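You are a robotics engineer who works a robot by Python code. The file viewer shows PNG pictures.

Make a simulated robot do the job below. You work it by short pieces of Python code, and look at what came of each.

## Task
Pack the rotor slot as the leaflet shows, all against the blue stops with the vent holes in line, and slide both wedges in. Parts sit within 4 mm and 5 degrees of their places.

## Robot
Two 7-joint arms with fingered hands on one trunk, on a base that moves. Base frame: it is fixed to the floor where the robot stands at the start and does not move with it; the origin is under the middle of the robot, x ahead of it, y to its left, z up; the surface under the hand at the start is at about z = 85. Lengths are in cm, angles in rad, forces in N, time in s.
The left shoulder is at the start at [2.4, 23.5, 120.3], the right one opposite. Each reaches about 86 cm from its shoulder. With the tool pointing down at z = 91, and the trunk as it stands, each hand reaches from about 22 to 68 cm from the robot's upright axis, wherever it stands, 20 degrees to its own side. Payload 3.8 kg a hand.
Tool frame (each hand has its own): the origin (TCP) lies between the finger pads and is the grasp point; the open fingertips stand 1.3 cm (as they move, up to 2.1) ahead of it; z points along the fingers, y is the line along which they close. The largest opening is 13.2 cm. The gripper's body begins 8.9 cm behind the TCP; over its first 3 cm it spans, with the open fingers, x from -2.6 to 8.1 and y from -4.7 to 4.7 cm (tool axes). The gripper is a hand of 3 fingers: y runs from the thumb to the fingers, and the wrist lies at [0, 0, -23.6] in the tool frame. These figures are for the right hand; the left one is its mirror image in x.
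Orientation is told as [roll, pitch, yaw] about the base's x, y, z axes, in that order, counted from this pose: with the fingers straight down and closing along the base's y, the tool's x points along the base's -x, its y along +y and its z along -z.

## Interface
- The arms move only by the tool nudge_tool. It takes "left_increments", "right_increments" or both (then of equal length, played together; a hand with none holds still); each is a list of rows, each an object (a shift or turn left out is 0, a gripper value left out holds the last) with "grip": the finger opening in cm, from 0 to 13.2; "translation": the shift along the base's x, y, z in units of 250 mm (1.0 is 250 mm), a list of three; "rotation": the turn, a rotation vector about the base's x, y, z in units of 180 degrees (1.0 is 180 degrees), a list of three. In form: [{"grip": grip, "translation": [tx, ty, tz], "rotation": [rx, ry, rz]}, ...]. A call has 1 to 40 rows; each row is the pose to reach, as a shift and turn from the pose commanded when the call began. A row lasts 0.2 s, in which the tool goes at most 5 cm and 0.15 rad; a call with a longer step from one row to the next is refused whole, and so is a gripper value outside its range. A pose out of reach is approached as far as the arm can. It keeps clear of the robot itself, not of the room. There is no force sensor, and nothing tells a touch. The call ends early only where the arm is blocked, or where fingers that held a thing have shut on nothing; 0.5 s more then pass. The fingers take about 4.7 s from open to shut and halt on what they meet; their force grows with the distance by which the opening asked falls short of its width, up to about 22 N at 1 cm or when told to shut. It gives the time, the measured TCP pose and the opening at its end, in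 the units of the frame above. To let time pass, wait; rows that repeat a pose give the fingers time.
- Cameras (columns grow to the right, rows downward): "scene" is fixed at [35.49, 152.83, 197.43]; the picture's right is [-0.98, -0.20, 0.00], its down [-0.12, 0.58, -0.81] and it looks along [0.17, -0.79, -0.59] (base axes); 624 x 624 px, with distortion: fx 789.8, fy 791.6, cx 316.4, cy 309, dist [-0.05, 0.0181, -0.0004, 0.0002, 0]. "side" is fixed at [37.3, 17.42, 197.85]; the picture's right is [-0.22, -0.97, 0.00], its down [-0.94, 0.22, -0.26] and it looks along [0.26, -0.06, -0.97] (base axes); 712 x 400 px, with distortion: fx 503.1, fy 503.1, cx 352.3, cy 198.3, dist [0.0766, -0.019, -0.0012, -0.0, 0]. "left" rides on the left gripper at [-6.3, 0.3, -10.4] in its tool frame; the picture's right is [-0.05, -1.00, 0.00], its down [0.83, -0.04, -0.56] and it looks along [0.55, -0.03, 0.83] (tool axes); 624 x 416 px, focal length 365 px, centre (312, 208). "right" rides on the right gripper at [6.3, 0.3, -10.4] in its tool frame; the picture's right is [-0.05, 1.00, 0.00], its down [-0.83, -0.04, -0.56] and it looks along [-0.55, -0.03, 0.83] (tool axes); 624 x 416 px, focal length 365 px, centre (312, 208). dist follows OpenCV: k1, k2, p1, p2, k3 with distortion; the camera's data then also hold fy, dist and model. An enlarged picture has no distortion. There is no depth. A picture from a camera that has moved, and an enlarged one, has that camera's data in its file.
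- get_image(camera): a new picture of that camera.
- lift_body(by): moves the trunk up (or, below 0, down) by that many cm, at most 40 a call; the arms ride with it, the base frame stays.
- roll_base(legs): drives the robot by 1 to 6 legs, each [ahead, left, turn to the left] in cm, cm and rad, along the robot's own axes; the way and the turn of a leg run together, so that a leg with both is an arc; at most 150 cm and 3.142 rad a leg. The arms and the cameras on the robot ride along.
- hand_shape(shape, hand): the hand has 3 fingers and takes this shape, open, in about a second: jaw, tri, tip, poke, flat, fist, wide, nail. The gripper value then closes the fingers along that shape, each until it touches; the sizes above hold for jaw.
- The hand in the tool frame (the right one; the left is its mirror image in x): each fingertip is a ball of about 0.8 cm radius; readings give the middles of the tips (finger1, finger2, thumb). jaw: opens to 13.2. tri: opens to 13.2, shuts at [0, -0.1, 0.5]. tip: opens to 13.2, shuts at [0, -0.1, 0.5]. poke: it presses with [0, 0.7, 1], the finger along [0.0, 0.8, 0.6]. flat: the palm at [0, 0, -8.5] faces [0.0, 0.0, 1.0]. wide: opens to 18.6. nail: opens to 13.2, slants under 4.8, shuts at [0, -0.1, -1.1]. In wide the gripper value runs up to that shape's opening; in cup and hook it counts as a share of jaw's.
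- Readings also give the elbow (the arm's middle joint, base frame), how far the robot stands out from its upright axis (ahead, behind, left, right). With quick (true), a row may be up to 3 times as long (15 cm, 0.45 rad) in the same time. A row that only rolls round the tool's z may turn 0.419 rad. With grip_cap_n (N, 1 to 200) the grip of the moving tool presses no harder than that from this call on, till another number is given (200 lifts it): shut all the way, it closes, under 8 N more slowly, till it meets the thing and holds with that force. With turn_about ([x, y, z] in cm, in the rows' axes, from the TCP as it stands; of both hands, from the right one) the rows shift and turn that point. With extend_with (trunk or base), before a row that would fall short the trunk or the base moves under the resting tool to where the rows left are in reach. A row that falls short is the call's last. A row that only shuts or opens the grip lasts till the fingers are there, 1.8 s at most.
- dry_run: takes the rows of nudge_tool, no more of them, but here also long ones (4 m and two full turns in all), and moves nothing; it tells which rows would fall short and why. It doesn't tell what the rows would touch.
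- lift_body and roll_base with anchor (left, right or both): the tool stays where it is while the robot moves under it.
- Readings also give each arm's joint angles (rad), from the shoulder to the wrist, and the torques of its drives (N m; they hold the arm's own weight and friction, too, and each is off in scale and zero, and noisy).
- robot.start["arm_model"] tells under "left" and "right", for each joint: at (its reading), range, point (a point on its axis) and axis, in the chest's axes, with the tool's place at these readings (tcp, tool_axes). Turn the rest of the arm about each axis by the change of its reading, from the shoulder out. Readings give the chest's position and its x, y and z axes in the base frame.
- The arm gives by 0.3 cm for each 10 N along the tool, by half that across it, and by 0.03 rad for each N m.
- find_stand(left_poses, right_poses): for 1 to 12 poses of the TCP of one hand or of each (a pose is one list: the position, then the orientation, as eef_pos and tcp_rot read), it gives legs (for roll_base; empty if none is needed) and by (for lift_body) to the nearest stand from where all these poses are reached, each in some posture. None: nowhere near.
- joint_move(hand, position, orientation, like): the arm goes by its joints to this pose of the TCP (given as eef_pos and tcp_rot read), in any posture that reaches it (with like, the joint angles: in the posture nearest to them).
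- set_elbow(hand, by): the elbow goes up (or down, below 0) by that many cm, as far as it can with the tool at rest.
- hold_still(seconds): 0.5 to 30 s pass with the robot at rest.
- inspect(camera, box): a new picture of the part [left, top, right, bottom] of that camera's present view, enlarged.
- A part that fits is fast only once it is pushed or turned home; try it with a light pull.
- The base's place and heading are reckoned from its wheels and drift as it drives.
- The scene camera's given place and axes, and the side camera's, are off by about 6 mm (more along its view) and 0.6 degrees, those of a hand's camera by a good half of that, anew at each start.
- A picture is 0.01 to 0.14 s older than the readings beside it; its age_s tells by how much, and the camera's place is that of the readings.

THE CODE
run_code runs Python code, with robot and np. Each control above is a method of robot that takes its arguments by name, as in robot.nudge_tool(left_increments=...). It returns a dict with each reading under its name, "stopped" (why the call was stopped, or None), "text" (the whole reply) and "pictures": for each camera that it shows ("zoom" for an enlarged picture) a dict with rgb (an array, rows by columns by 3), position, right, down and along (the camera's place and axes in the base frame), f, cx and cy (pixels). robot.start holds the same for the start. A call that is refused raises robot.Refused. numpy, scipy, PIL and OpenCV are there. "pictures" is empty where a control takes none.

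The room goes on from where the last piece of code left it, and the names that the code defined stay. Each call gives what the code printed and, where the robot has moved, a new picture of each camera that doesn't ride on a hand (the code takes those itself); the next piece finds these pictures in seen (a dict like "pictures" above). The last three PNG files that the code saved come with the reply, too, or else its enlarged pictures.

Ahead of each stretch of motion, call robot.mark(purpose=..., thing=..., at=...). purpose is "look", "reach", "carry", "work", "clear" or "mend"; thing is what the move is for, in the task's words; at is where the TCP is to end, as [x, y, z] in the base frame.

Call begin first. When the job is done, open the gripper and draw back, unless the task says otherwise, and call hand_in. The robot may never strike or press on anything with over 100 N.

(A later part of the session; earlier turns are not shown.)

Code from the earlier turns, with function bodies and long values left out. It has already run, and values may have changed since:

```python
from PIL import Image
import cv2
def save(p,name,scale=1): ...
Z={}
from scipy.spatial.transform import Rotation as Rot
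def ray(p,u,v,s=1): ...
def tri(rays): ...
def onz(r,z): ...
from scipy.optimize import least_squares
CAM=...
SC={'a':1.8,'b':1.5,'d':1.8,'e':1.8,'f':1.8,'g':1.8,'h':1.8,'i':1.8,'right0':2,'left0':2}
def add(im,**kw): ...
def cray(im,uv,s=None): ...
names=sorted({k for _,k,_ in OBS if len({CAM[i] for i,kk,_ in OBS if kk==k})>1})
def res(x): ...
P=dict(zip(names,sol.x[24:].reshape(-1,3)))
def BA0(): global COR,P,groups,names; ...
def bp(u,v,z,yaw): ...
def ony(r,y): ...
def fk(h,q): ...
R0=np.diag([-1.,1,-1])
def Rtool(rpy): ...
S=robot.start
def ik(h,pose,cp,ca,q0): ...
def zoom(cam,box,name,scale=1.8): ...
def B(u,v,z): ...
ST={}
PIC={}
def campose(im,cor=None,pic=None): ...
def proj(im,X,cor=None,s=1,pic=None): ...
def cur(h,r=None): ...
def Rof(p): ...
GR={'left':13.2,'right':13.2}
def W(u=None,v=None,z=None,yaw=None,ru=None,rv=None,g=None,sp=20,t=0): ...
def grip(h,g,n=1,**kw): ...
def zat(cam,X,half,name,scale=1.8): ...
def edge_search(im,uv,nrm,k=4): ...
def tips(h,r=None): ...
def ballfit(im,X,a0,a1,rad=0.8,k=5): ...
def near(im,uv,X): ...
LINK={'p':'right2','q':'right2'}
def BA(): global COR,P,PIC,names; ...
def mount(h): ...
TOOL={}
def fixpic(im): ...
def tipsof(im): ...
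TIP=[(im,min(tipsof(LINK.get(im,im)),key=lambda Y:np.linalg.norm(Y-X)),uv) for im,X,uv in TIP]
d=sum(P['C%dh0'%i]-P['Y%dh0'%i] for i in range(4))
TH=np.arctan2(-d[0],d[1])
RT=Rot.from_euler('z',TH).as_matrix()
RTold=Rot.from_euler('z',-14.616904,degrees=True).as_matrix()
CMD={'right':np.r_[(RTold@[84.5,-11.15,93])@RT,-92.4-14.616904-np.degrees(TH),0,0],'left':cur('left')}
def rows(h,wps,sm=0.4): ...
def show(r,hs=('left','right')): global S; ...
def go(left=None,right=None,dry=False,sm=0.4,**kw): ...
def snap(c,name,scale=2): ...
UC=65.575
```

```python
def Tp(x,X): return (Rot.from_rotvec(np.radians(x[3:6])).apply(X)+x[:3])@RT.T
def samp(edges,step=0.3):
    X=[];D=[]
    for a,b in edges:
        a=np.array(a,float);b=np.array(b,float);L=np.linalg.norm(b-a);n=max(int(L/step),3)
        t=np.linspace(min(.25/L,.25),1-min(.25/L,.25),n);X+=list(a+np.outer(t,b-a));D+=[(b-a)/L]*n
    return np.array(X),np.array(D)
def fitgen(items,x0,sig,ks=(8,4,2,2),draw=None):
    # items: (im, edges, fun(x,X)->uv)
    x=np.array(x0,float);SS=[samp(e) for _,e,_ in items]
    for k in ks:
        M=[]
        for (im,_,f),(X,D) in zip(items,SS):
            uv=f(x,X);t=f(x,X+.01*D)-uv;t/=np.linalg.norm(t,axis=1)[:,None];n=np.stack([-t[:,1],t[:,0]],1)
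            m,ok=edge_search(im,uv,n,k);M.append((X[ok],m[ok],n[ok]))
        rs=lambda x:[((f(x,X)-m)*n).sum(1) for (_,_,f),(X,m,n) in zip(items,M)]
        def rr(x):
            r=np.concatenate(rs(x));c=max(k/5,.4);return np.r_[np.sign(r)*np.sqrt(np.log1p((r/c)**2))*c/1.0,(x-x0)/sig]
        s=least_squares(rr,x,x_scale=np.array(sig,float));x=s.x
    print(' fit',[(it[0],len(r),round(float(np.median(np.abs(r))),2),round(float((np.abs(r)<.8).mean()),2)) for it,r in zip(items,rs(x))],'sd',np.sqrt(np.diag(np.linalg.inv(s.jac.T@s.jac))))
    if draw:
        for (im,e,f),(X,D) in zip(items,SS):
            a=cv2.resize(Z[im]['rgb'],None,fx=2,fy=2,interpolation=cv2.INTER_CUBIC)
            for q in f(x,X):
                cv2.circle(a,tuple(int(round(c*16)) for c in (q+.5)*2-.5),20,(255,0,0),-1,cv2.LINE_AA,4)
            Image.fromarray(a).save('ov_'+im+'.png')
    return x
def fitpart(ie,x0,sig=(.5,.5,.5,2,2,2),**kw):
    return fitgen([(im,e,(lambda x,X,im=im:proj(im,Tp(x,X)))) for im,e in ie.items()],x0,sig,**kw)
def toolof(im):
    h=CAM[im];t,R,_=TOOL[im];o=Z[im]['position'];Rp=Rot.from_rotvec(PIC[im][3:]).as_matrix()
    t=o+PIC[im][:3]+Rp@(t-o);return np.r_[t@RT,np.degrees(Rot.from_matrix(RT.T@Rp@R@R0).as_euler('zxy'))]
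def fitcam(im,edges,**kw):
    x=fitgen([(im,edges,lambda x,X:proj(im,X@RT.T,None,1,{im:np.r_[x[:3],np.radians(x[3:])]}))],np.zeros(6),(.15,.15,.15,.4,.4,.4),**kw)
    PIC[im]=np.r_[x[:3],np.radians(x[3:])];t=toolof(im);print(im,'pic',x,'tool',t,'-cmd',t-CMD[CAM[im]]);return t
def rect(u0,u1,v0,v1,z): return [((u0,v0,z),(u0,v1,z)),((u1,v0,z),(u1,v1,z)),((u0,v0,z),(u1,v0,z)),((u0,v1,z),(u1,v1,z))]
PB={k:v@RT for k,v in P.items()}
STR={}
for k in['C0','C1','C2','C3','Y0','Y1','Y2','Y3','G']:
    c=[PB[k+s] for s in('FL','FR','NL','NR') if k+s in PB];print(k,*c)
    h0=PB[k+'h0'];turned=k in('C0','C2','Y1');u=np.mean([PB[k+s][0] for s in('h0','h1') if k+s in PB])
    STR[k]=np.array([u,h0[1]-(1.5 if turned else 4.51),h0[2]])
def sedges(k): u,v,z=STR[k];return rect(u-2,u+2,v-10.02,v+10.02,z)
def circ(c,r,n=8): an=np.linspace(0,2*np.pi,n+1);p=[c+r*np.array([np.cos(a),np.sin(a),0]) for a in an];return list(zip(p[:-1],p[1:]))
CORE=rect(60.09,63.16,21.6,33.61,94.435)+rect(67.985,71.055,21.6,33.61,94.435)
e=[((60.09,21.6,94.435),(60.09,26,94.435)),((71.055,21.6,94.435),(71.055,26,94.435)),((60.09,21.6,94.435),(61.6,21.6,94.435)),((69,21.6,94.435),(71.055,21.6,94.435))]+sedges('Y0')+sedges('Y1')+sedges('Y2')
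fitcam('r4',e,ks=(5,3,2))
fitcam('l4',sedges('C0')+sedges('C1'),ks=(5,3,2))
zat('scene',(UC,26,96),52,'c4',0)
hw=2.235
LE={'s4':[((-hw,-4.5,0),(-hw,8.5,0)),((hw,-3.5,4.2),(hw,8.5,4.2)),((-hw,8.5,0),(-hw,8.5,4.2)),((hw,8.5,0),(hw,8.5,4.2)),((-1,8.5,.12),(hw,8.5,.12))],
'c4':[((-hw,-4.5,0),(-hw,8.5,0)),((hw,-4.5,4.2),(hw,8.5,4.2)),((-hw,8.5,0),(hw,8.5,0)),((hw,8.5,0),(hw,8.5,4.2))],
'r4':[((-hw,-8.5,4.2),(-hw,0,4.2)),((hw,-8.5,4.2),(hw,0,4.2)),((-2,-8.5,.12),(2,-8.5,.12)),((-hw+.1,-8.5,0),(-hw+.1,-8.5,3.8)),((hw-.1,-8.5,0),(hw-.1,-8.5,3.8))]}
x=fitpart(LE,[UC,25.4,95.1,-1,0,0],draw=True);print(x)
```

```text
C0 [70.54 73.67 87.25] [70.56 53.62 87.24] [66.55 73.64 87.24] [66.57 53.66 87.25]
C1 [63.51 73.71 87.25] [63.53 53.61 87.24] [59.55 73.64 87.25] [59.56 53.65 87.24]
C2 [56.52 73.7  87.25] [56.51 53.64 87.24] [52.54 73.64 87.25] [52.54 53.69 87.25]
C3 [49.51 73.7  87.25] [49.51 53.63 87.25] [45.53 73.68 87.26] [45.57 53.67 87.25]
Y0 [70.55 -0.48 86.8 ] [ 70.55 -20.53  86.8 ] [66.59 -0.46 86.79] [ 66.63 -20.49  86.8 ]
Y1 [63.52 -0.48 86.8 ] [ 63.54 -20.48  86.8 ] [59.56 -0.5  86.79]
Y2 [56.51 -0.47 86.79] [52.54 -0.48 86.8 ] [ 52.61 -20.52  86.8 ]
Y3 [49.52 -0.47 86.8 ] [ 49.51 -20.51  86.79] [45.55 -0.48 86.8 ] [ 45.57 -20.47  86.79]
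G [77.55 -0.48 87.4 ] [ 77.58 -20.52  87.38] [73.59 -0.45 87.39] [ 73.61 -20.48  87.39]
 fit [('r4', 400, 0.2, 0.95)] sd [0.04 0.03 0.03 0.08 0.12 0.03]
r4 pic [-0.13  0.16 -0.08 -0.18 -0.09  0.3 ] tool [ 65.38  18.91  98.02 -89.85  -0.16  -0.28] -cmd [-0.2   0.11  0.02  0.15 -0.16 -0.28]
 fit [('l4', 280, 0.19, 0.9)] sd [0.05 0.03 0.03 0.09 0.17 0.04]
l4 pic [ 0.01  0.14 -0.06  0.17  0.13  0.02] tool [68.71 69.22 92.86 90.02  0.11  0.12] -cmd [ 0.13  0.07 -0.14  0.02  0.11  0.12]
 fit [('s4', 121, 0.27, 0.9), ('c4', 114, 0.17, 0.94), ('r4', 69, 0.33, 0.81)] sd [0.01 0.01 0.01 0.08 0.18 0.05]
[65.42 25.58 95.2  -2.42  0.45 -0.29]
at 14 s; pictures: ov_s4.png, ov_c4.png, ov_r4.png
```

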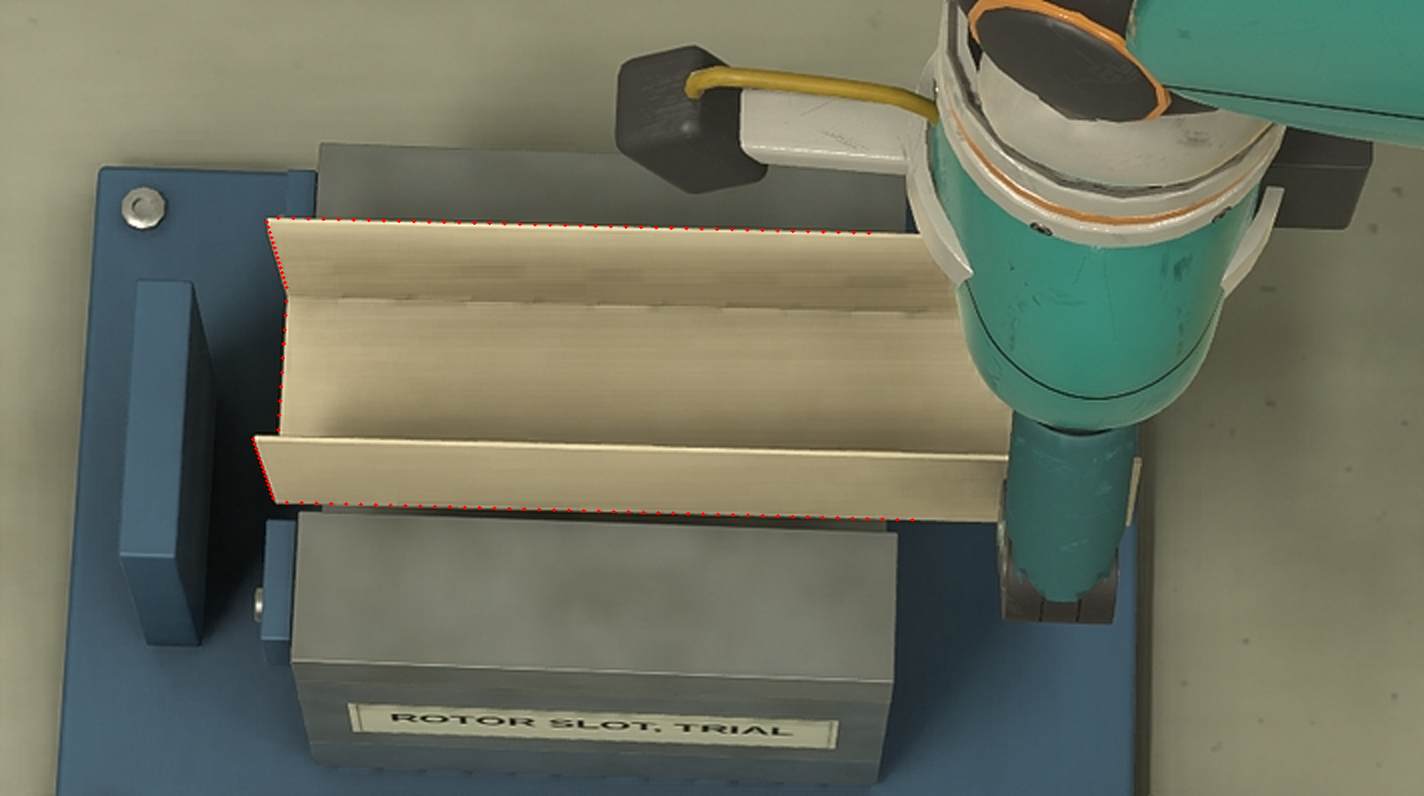

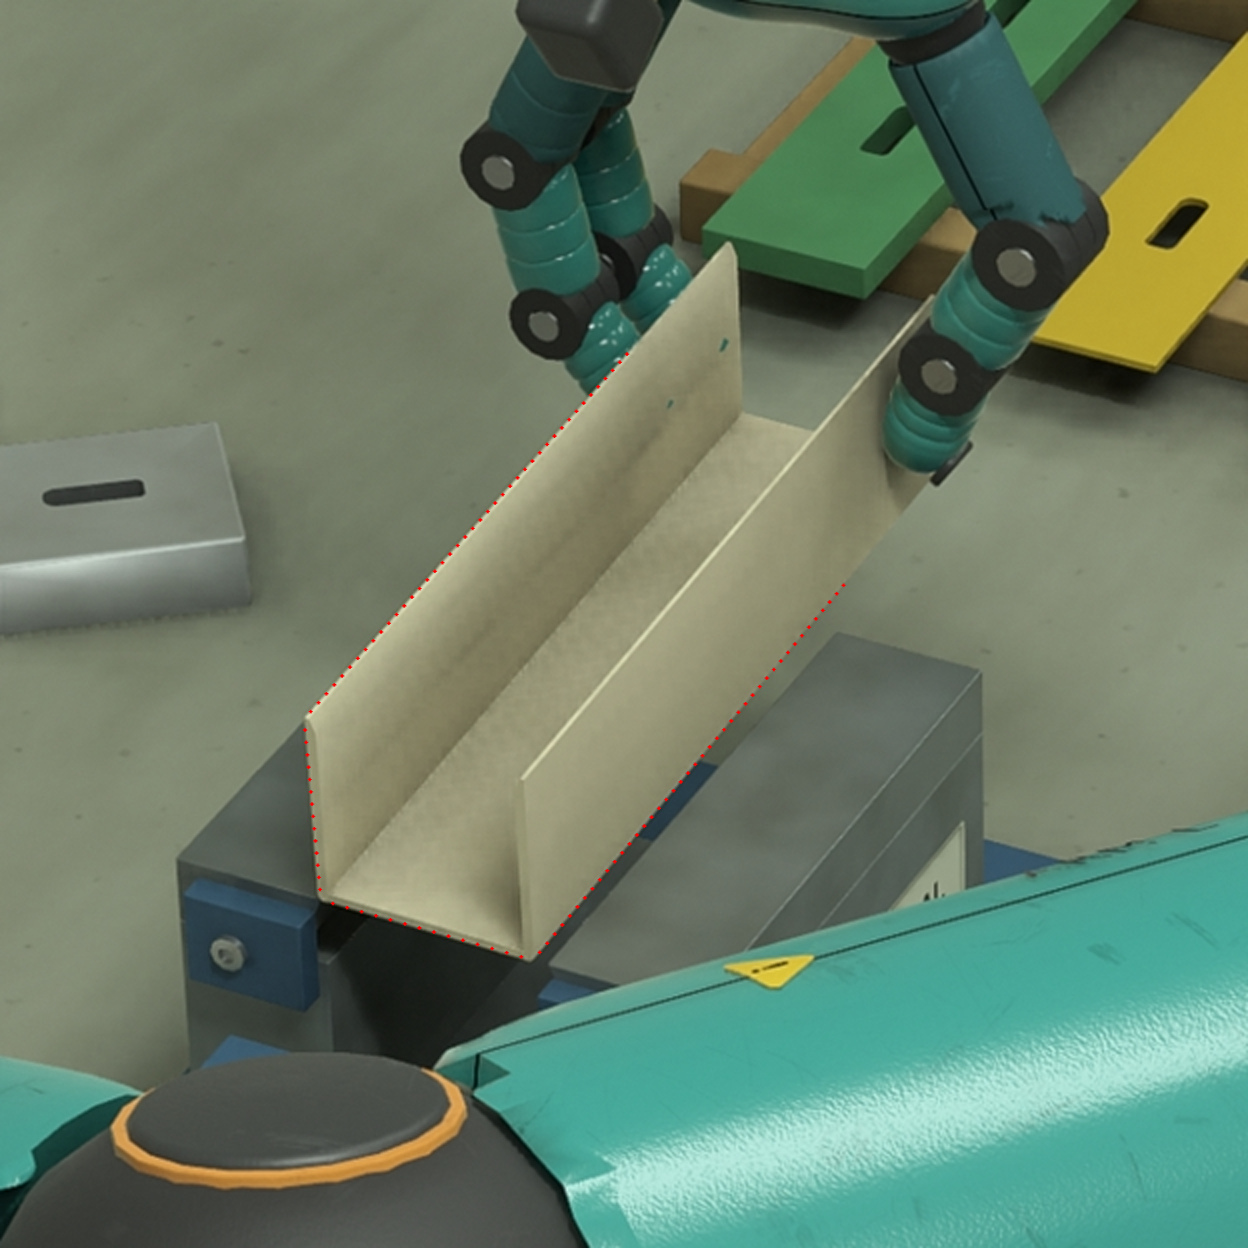

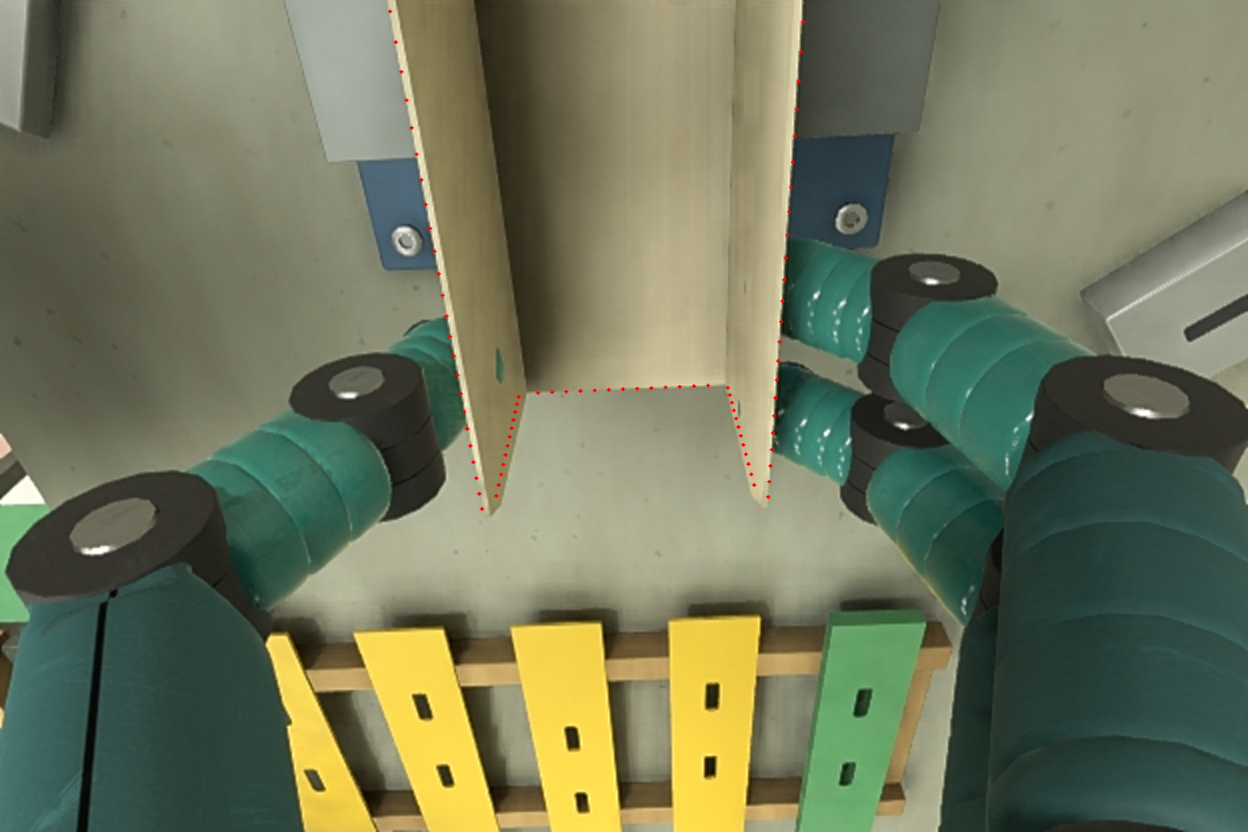

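```python
r=go(right=[W(UC+0.18,18.75,97.9,-89.72,1.2,-0.2,t=0.3),W(z=95.2,sp=5)])
snap('right','r5',0);fitcam('r5',e,ks=(5,3,2))
zat('side',(UC,26,93),66,'s5',0);zat('scene',(UC,26,95),52,'c5',0)
LE2={'s5':[((hw,-3.5,4.2),(hw,8.5,4.2)),((-1,8.5,.12),(hw,8.5,.12))],
'c5':[((hw,-4.5,4.2),(hw,8.5,4.2)),((hw,8.5,2),(hw,8.5,4.2)),((-1,8.5,0),(2,8.5,0))],
'r5':LE['r4'][:3]+[((-hw+.15,-8.5,0),(-hw+.15,-8.5,3.8)),((hw-.15,-8.5,0),(hw-.15,-8.5,3.8))]}
x=fitpart(LE2,[UC,25.55,92.5,-1.2,0,0],draw=True);print(x)
```

```text
t 15.6 stopped None
right cmd [ 65.76  18.75  95.2  -89.72   1.2   -0.2 ] err [-0.18 -0.08  0.07  0.16  0.    0.21] w 4.17 el [ 54.2   -2.51 137.07] 
   q [ 2.21  0.73 -2.15  1.87  2.1  -0.84  1.16] tq [15.8, 4.86, 4.04, -1.15, -0.04, 0.13, 0.18] tips [[1.23, 2.88, 0.46], [-1.24, 2.79, 0.51], [0.05, -2.93, 0.36]]
 fit [('r5', 265, 0.21, 0.94)] sd [0.03 0.02 0.02 0.08 0.12 0.03]
r5 pic [-0.06  0.13 -0.1  -0.21 -0.09  0.17] tool [ 65.51  18.75  95.13 -89.41   1.03  -0.14] -cmd [-0.25 -0.   -0.07  0.31 -0.17  0.06]
 fit [('s5', 50, 0.08, 1.0), ('c5', 60, 0.1, 0.97), ('r5', 84, 0.32, 0.79)] sd [0.02 0.01 0.01 0.09 0.35 0.05]
[65.54 25.48 92.45 -0.92  0.18 -0.02]
at 16 s; pictures: scene, side, ov_s5.png, ov_c5.png, ov_r5.png
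```

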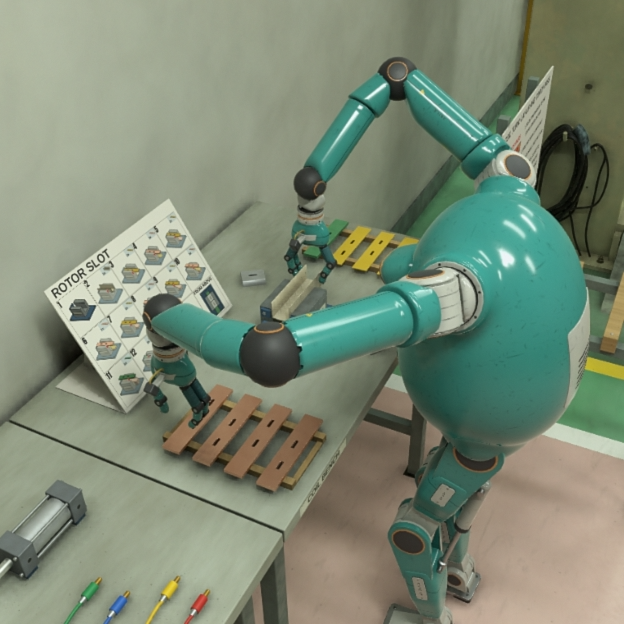

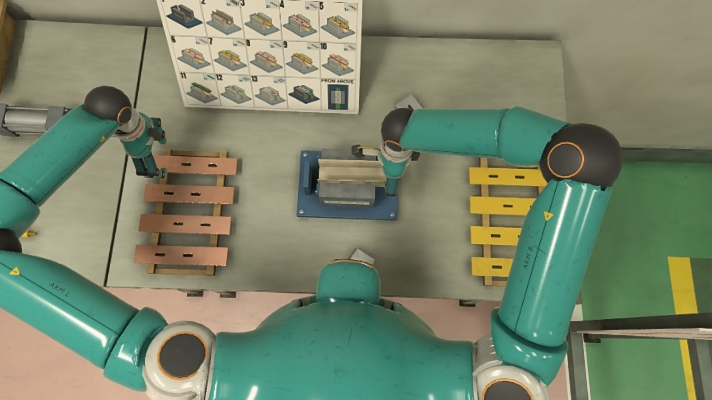

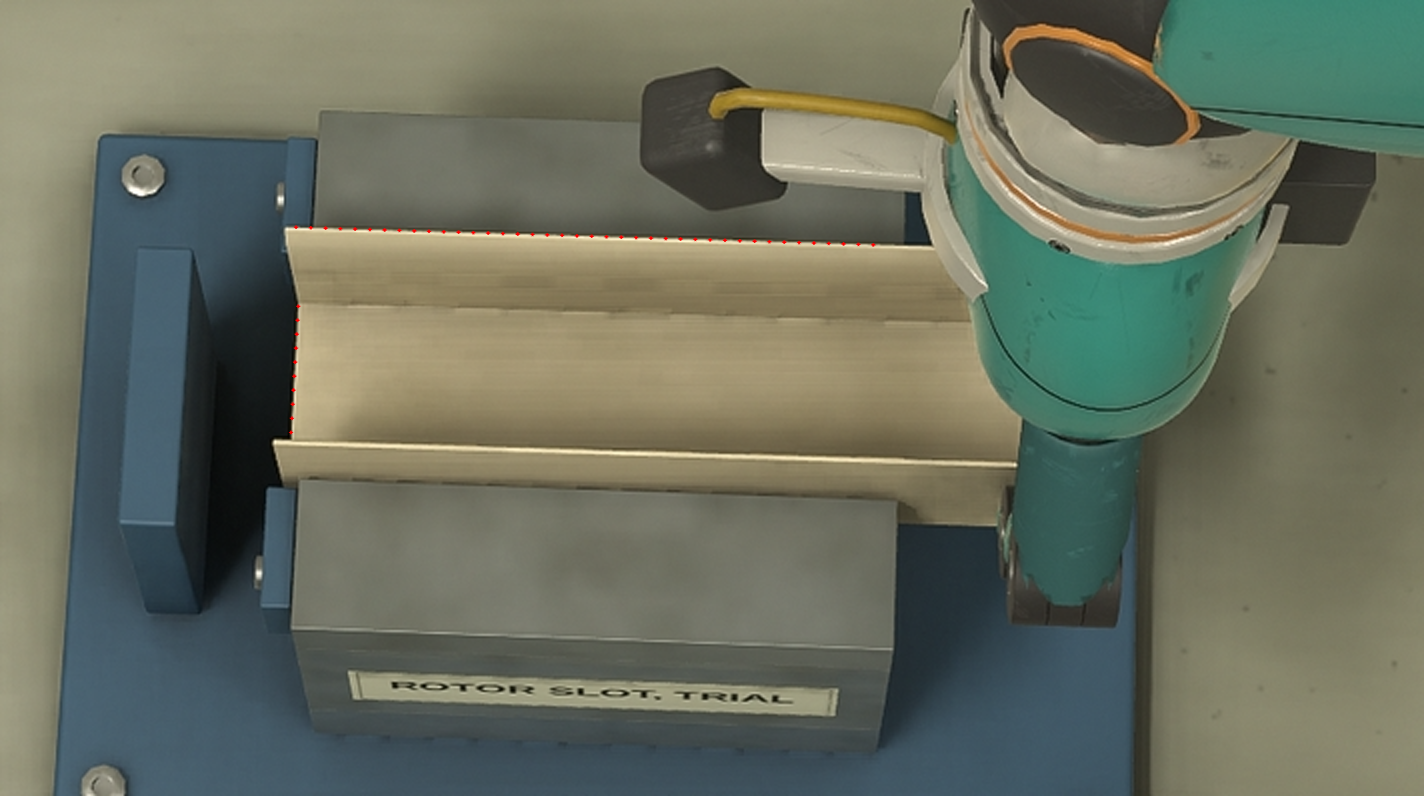

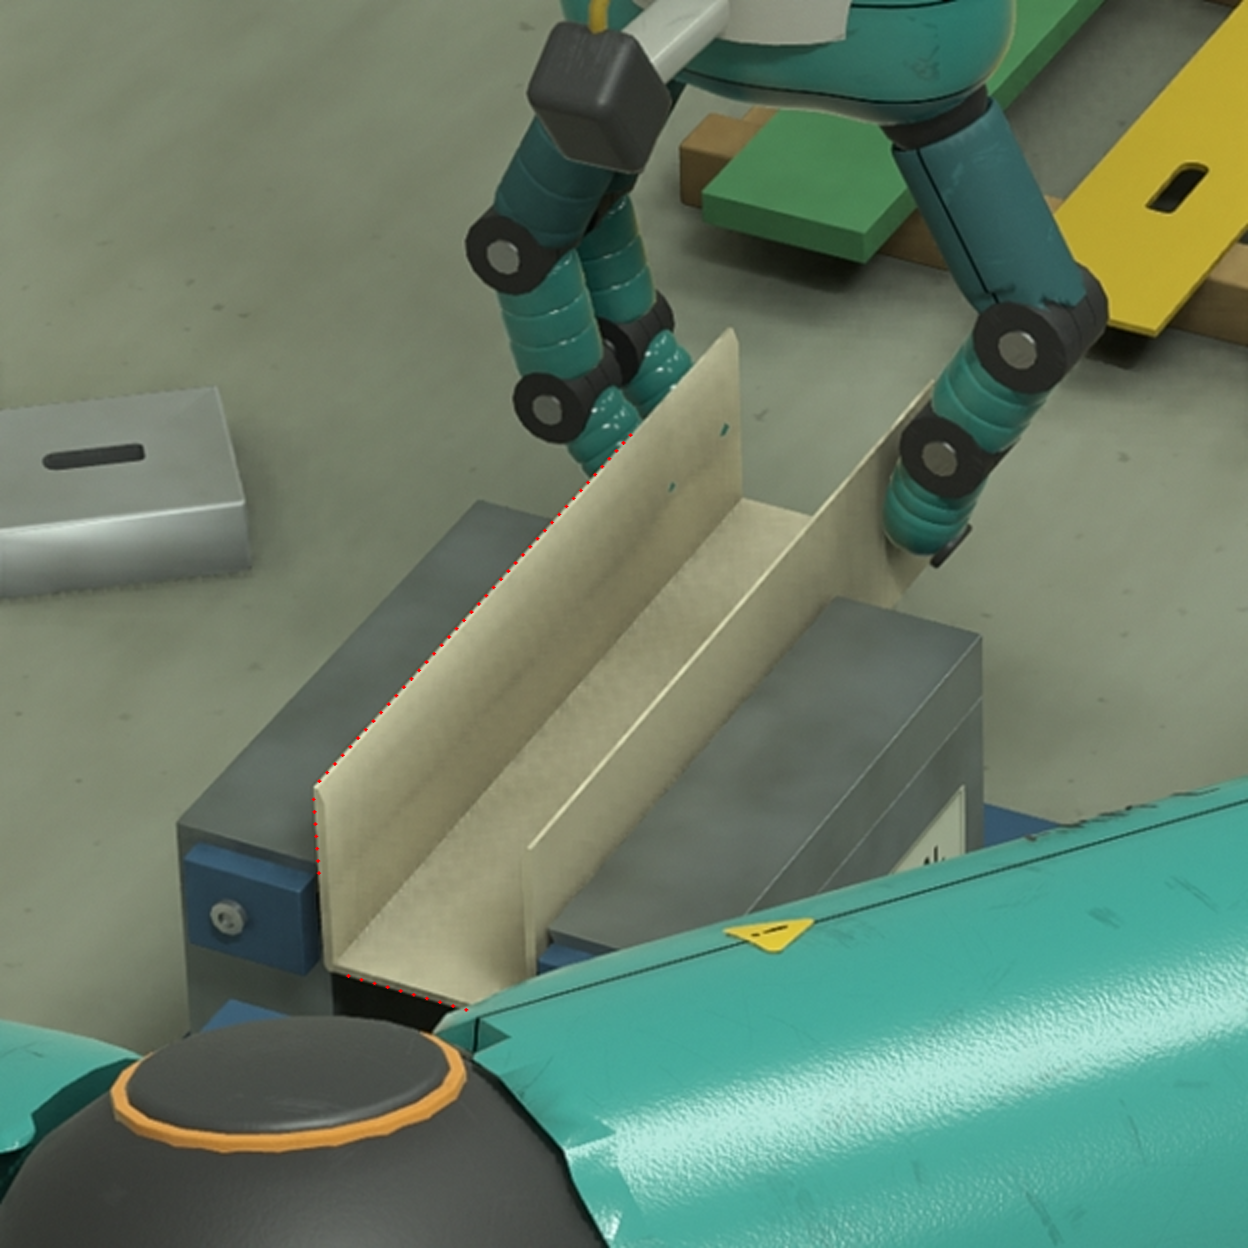

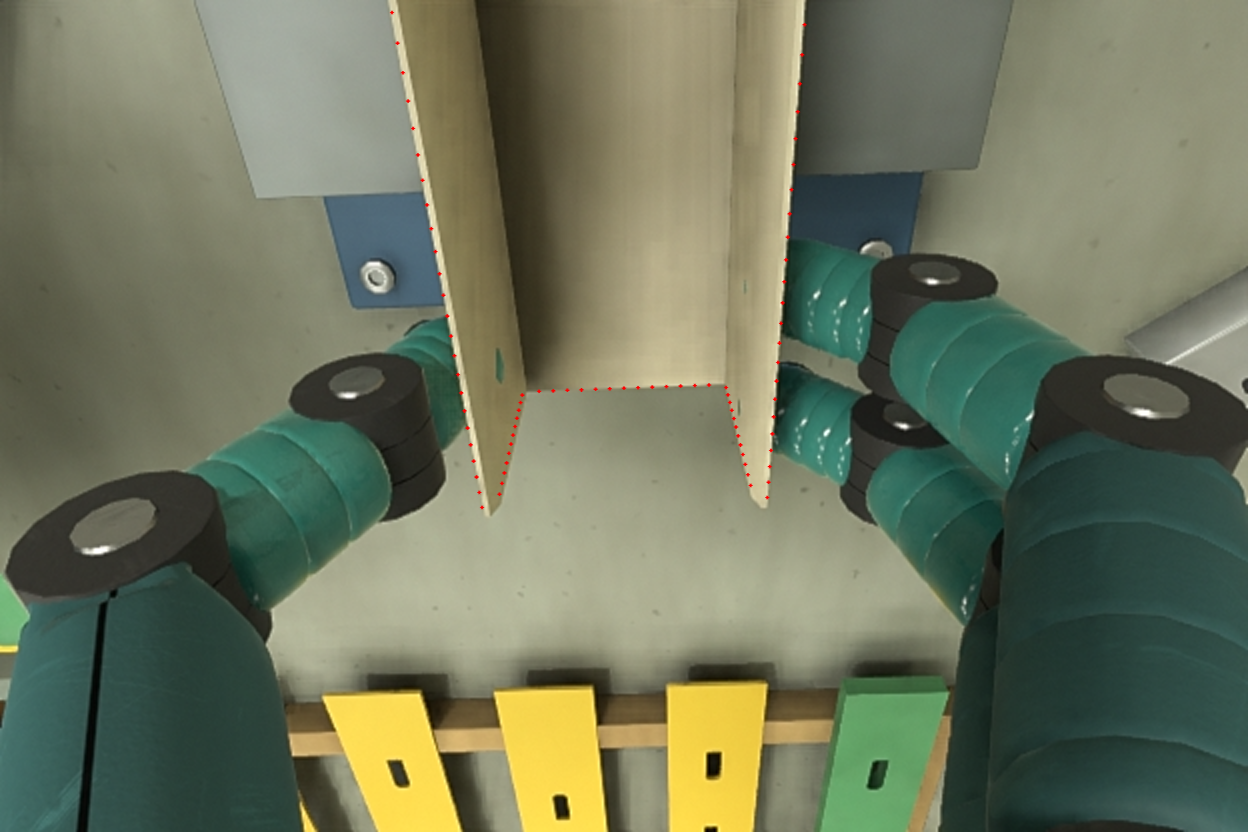

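```python
r=go(right=[W(UC+0.2,18.85,90.88,ru=1.9,sp=6)])
r=grip('right',5.2)
robot.mark(purpose='work',thing='slot liner, against the blue stop',at=B(UC-1.05,17.25,90))
r=go(right=[W(v=14.6,z=90.2,ru=0,sp=8),W(u=UC+0.2-1.25,v=14.6,z=89.8,sp=5),W(v=17.25,sp=3)],sm=0.3)
snap('right','r6');zat('side',(UC,26,91),66,'s6')
```

```text
t 17.1 stopped None
right cmd [ 65.78  18.85  90.88 -89.72   1.9   -0.2 ] err [-0.2  -0.2  -0.03  0.04 -0.18  0.1 ] w 4.14 el [ 55.52  -1.52 135.13] 
   q [ 2.15  0.68 -2.2   1.86  2.04 -0.74  1.2 ] tq [15.17, 5.4, 3.56, -0.97, 0.04, 0.07, 0.19] tips [[1.23, 2.88, 0.46], [-1.24, 2.79, 0.51], [0.05, -2.93, 0.36]]
t 18.3 stopped None
right cmd [ 65.78  18.85  90.88 -89.72   1.9   -0.2 ] err [-0.2  -0.24 -0.03  0.15 -0.18 -0.02] w 5.18 el [ 55.52  -1.52 135.13] 
   q [ 2.15  0.68 -2.2   1.86  2.03 -0.74  1.2 ] tq [15.66, 4.9, 3.74, -1.04, 0.03, 0.02, 0.24] tips [[1.16, 3.48, 0.48], [-1.22, 3.42, 0.47], [0.01, -3.48, 0.39]]
[[1.16, 3.48, 0.48], [-1.22, 3.42, 0.47], [0.01, -3.48, 0.39]]
t 20.8 stopped None
right cmd [ 64.53  17.25  89.8  -89.72   0.    -0.2 ] err [-0.11 -0.22 -0.06 -0.01  0.    0.09] w 5.22 el [ 55.73  -2.59 134.18] 
   q [ 2.12  0.7  -2.19  1.91  1.93 -0.76  1.28] tq [15.14, 5.12, 4.17, -0.97, 0.09, -0.03, 0.16] tips [[1.16, 3.48, 0.48], [-1.22, 3.42, 0.47], [0.01, -3.48, 0.39]]
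at 21 s; pictures: scene, side, r6.png, s6.png
```

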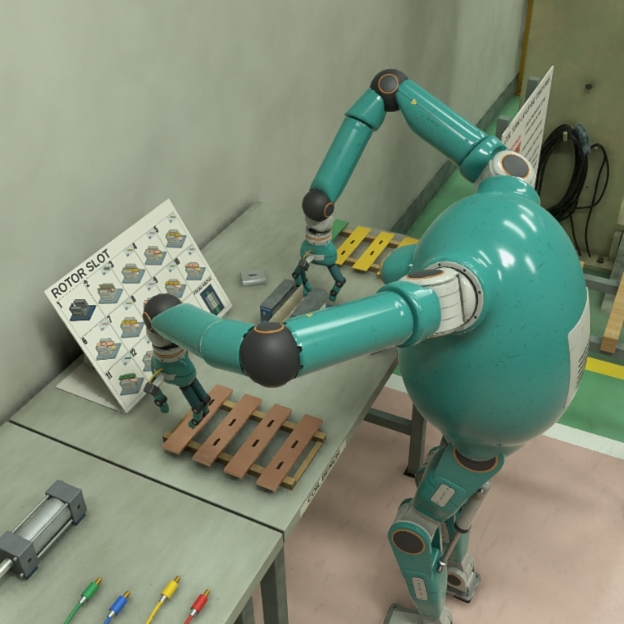

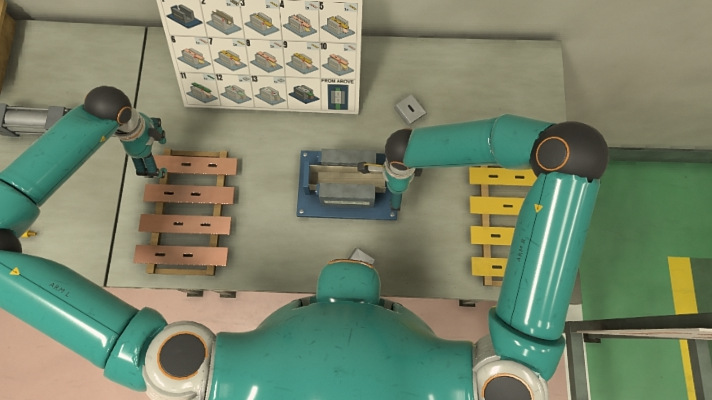

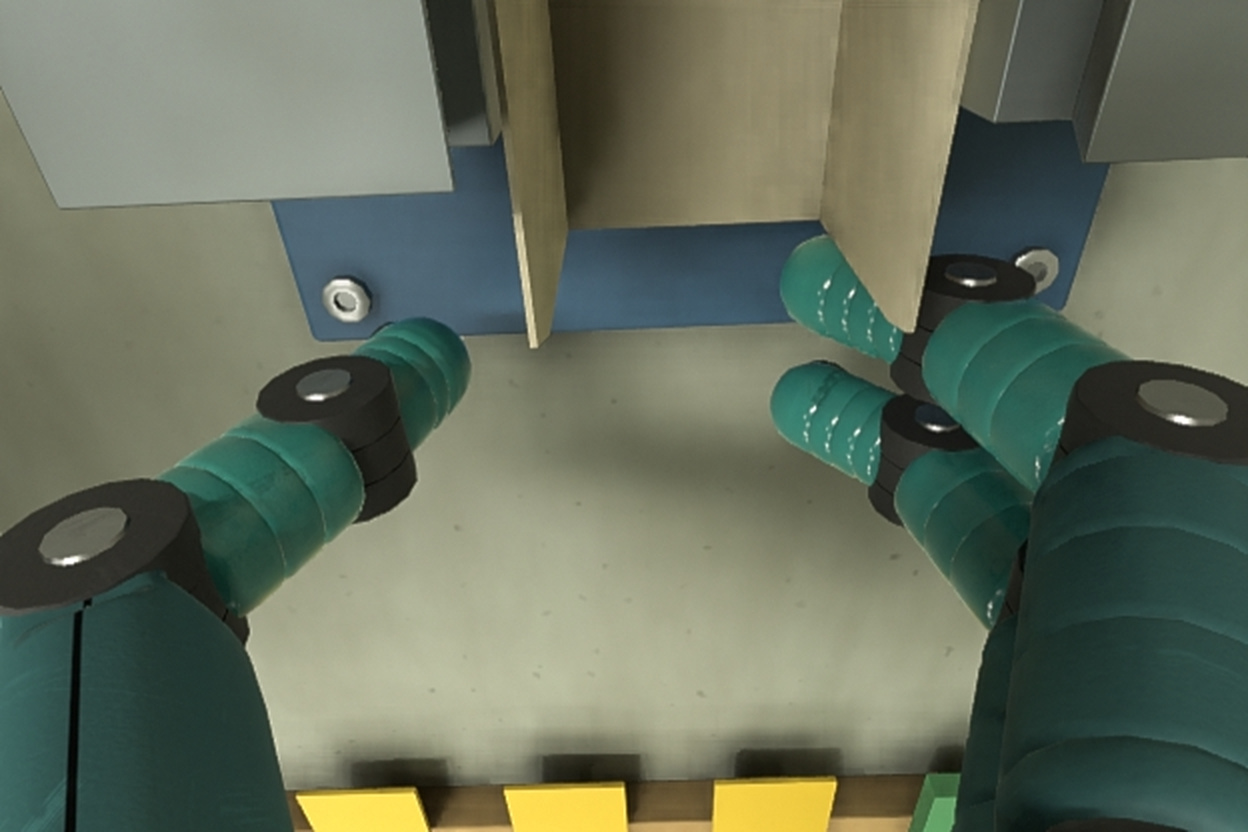

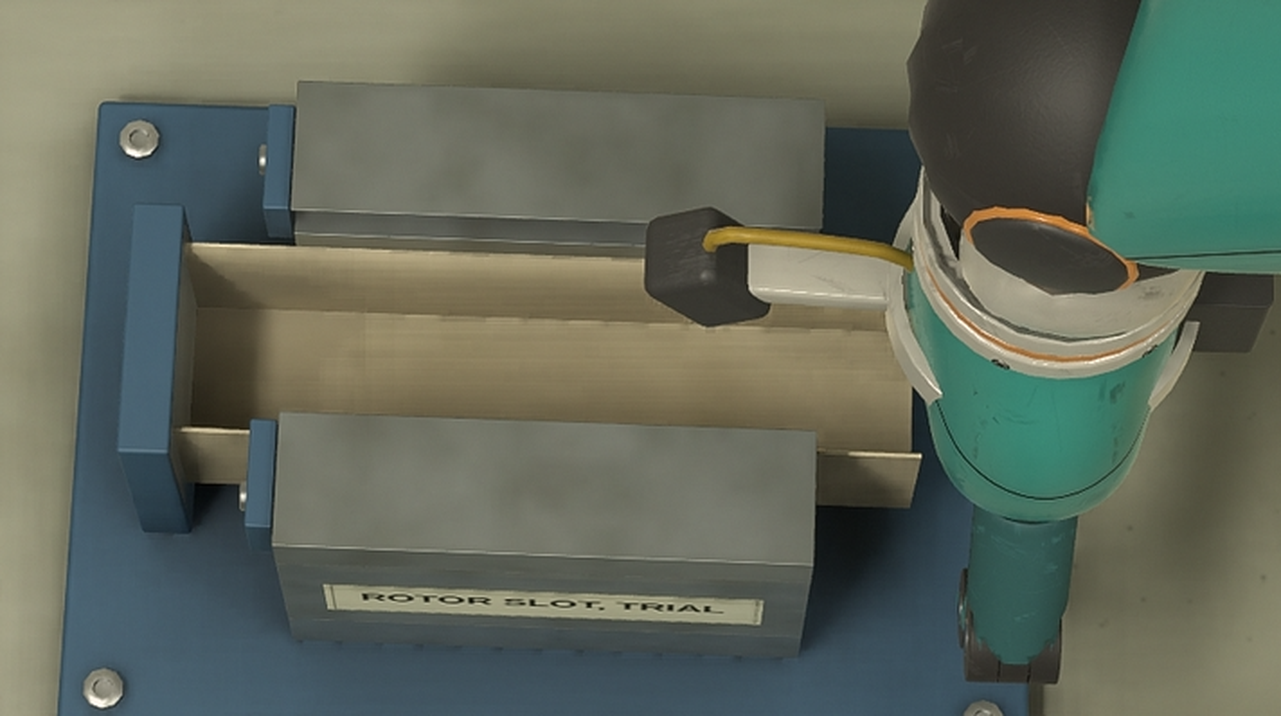

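```python
def bz(im,uv,z): return onz(cray(im,uv),z)@RT
e6=[((60.09,21.6,94.435),(60.09,26,94.435)),((63.16,21.6,94.435),(63.16,26,94.435)),((60.09,21.6,94.435),(63.16,21.6,94.435)),((68,21.6,94.435),(71.055,21.6,94.435))]+sedges('Y0')+sedges('Y1')+sedges('Y2')
fitcam('r6',e6,ks=(8,3,2))
x=fitpart({'s6':[((hw,-1.5,4.2),(hw,8.3,4.2)),((-2,-8.5,.15),(0,-8.5,.15)),((-hw,-8.5,0),(-hw,-6.5,0)),((-hw,-8.5,0),(-hw,-8.5,4.2)),((-hw,7.3,0),(-hw,8.3,0))],'r6':LE2['r5']},[UC,27.6,88.2,0,0,0]);print(x)
print('Cu rails',[bz('l4',q,86.58) for q in[(470,165),(470,232),(795,246),(803,178),(500,566),(500,608)]])
print('Y rails',[bz('e',q,86.6) for q in[(486,268),(516,268),(728,278),(760,278)]],[bz('right1',q,86.6) for q in[(362,190),(392,190),(83,205),(113,205)]])
print('ledge',[bz('r6',q,92.96) for q in[(489,144),(997,121),(1073,120)]], 'stop',bz('s6',(177,330),92.88))
```

```text
fit [('r6', 99, 0.19, 1.0)] sd [0.01 0.01 0.03 0.06 0.08 0.05]
r6 pic [-0.21  0.16 -0.13 -0.23  0.06  0.3 ] tool [ 64.19  17.16  89.62 -89.46  -0.23  -0.11] -cmd [-0.33 -0.09 -0.18  0.26 -0.23  0.09]
 fit [('s6', 58, 0.14, 0.95), ('r6', 60, 0.22, 0.77)] sd [0.03 0.01 0.04 0.24 0.31 0.1 ]
[65.49 27.62 88.3   0.25  0.26 -0.07]
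Cu rails [array([65.08, 70.9 , 86.58]), array([64.98, 69.36, 86.58]), array([72.64, 69.43, 86.58]), array([72.53, 71.01, 86.58]), array([65.21, 58.49, 86.58]), array([65.13, 56.55, 86.58])]
Y rails [array([65.06, -3.06, 86.6 ]), array([65.12, -4.68, 86.6 ]), array([ 64.98, -16.08,  86.6 ]), array([ 65.05, -17.81,  86.6 ])] [array([72.01, -4.78, 86.6 ]), array([72.08, -3.43, 86.6 ]), array([ 72.05, -17.74,  86.6 ]), array([ 72.12, -16.36,  86.6 ])]
ledge [array([63.21, 21.59, 92.96]), array([67.91, 21.6 , 92.96]), array([68.61, 21.57, 92.96])] stop [65.51 36.15 92.88]
at 21 s; pictures: none, as the robot has not moved
```

```python
robot.mark(purpose='reach',thing='first yellow strip',at=B(61.56,-7.1,87.2))
r=go(right=[W(v=15.5,z=90,sp=10),W(62,-3,91.5,-90,0,0),W(61.7,-7.1,89.3,sp=12)])
snap('right','r7');fitcam('r7',sedges('Y0')+sedges('Y1')+sedges('Y2'),ks=(8,3,2),draw=True)
```

```text
t 23.2 stopped None
right cmd [ 61.7  -7.1  89.3 -90.    0.    0. ] err [-0.27 -0.24  0.04 -0.02  0.11 -0.06] w 5.22 el [ 42.66 -23.5  129.48] 
   q [ 1.87  1.47 -2.13  2.07  1.66 -0.96  0.84] tq [11.48, 2.11, 4.68, 0.35, 0.01, 0.08, 0.25] tips [[1.16, 3.48, 0.48], [-1.22, 3.42, 0.47], [0.01, -3.48, 0.39]]
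 fit [('r7', 355, 0.14, 0.89)] sd [0.02 0.04 0.01 0.07 0.06 0.03]
r7 pic [-0.07  0.07  0.06 -0.03 -0.02  0.15] tool [ 61.37  -7.28  89.24 -89.93   0.06  -0.08] -cmd [-0.33 -0.18 -0.06  0.07  0.06 -0.08]
at 23 s; pictures: scene, side, r7.png, ov_r7.png
```

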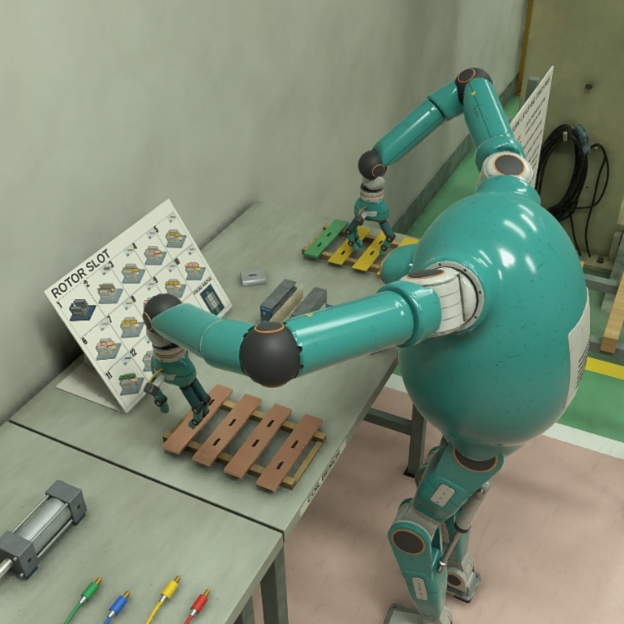

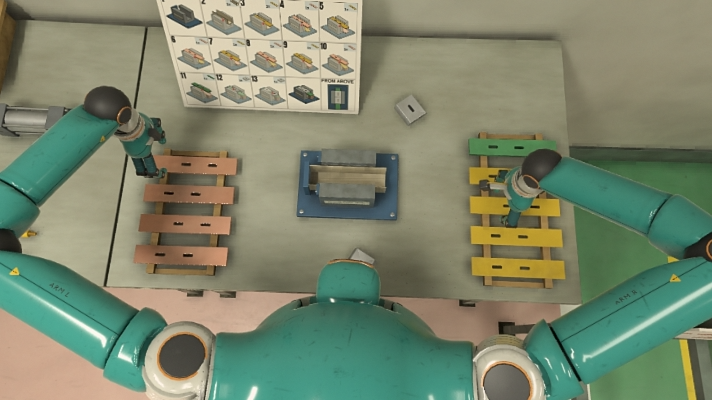

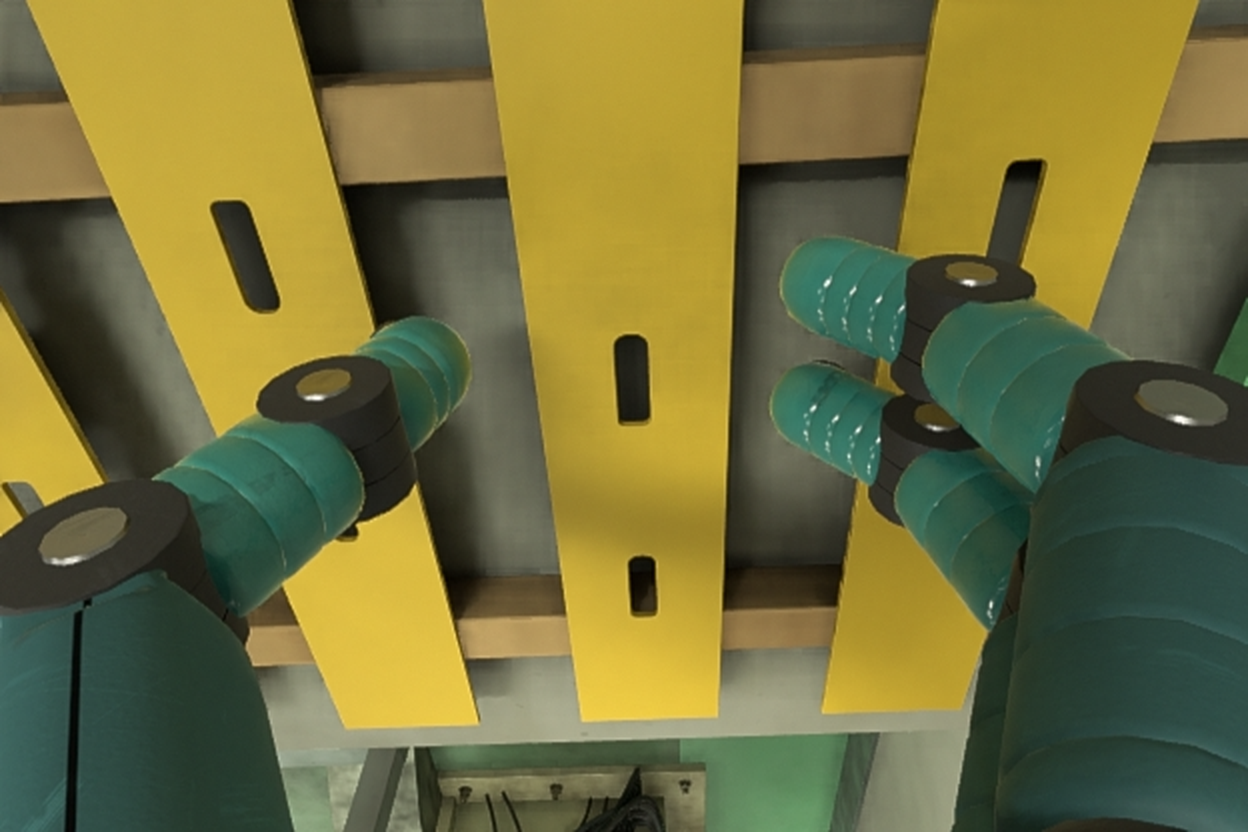

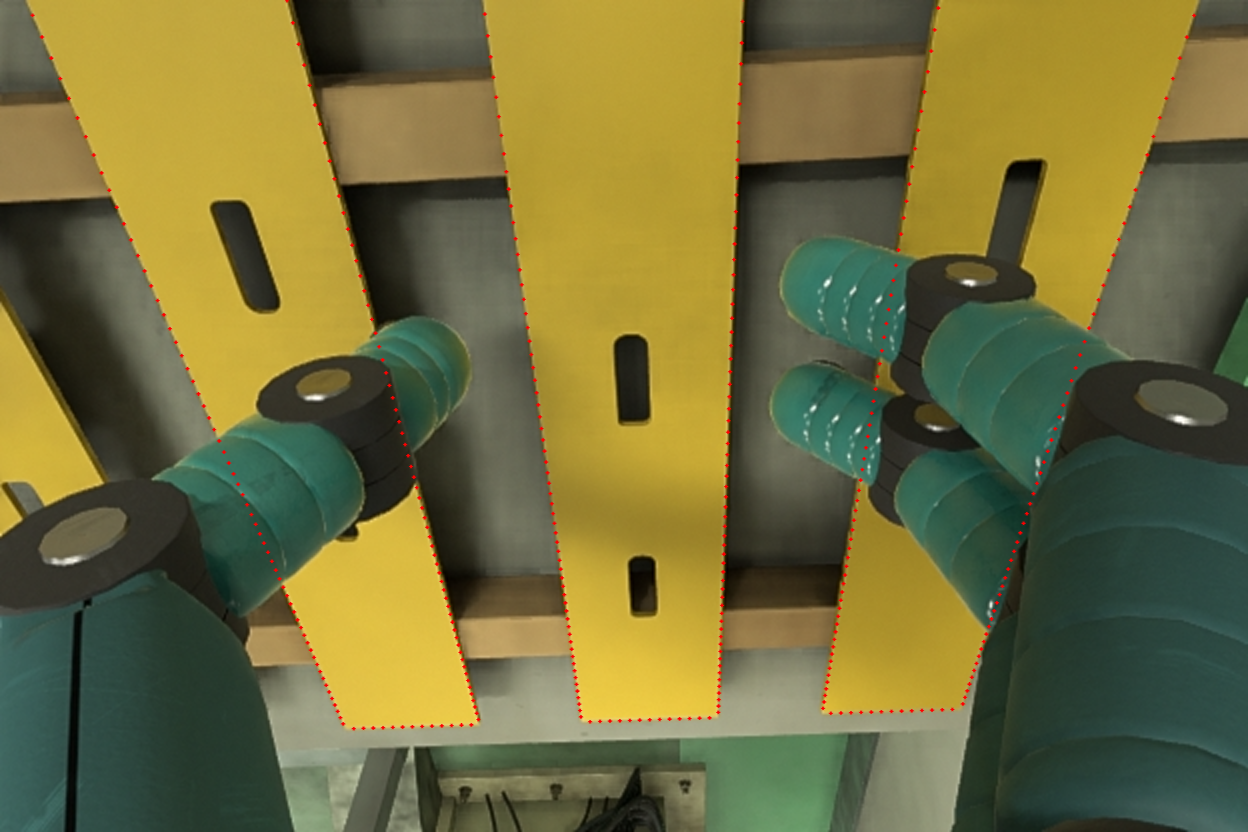

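```python
CMD['right'][:3]=toolof('r7')[:3]
r=go(right=[W(61.56,-7.05,87.17,sp=6)],sm=0.3)
r=grip('right',2.8,grip_cap_n=12)
snap('right','r8');fitcam('r8',sedges('Y0')+sedges('Y2'),ks=(8,3,2))
SE=rect(-2,2,-10.02,10.02,0)
zat('side',(61.5,-10,87),66,'s8',0)
print(fitpart({'r8':SE,'s8':SE},[*STR['Y1'],0,0,0]))
```

```text
t 24.3 stopped None
right cmd [ 61.56  -7.05  87.17 -90.     0.     0.  ] err [ 0.15  0.07  0.23 -0.19  0.06 -0.  ] w 5.22 el [ 43.91 -23.21 128.78] 
   q [ 1.82  1.43 -2.13  2.05  1.62 -0.92  0.87] tq [11.6, 2.52, 5.02, 1.01, -0.07, 0.13, 0.26] tips [[1.16, 3.48, 0.48], [-1.22, 3.42, 0.47], [0.01, -3.48, 0.39]]
t 25.8 stopped None
right cmd [ 61.56  -7.05  87.17 -90.     0.     0.  ] err [ 0.11  0.1   0.28 -0.19  0.17 -0.  ] w 3.66 el [ 43.91 -23.21 128.78] 
   q [ 1.83  1.43 -2.13  2.05  1.62 -0.92  0.87] tq [12.51, 2.78, 4.48, 0.17, 0.13, 0.01, 0.24] tips [[1.24, 2.64, 0.49], [-1.26, 2.55, 0.53], [0.01, -2.61, 0.37]]
[[1.24, 2.64, 0.49], [-1.26, 2.55, 0.53], [0.01, -2.61, 0.37]]
 fit [('r8', 162, 0.19, 0.86)] sd [0.02 0.06 0.01 0.08 0.07 0.05]
r8 pic [ 0.05  0.45 -0.04 -0.06 -0.03  0.19] tool [ 61.61  -6.5   87.23 -89.99   0.09  -0.04] -cmd [ 0.05  0.55  0.06  0.01  0.09 -0.04]
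 fit [('r8', 132, 0.14, 0.96), ('s8', 129, 0.14, 0.89)] sd [0.   0.01 0.01 0.09 0.49 0.03]
[ 61.66 -10.51  86.79  -0.04  -0.69  -0.46]
at 26 s; pictures: scene, side, r8.png
```

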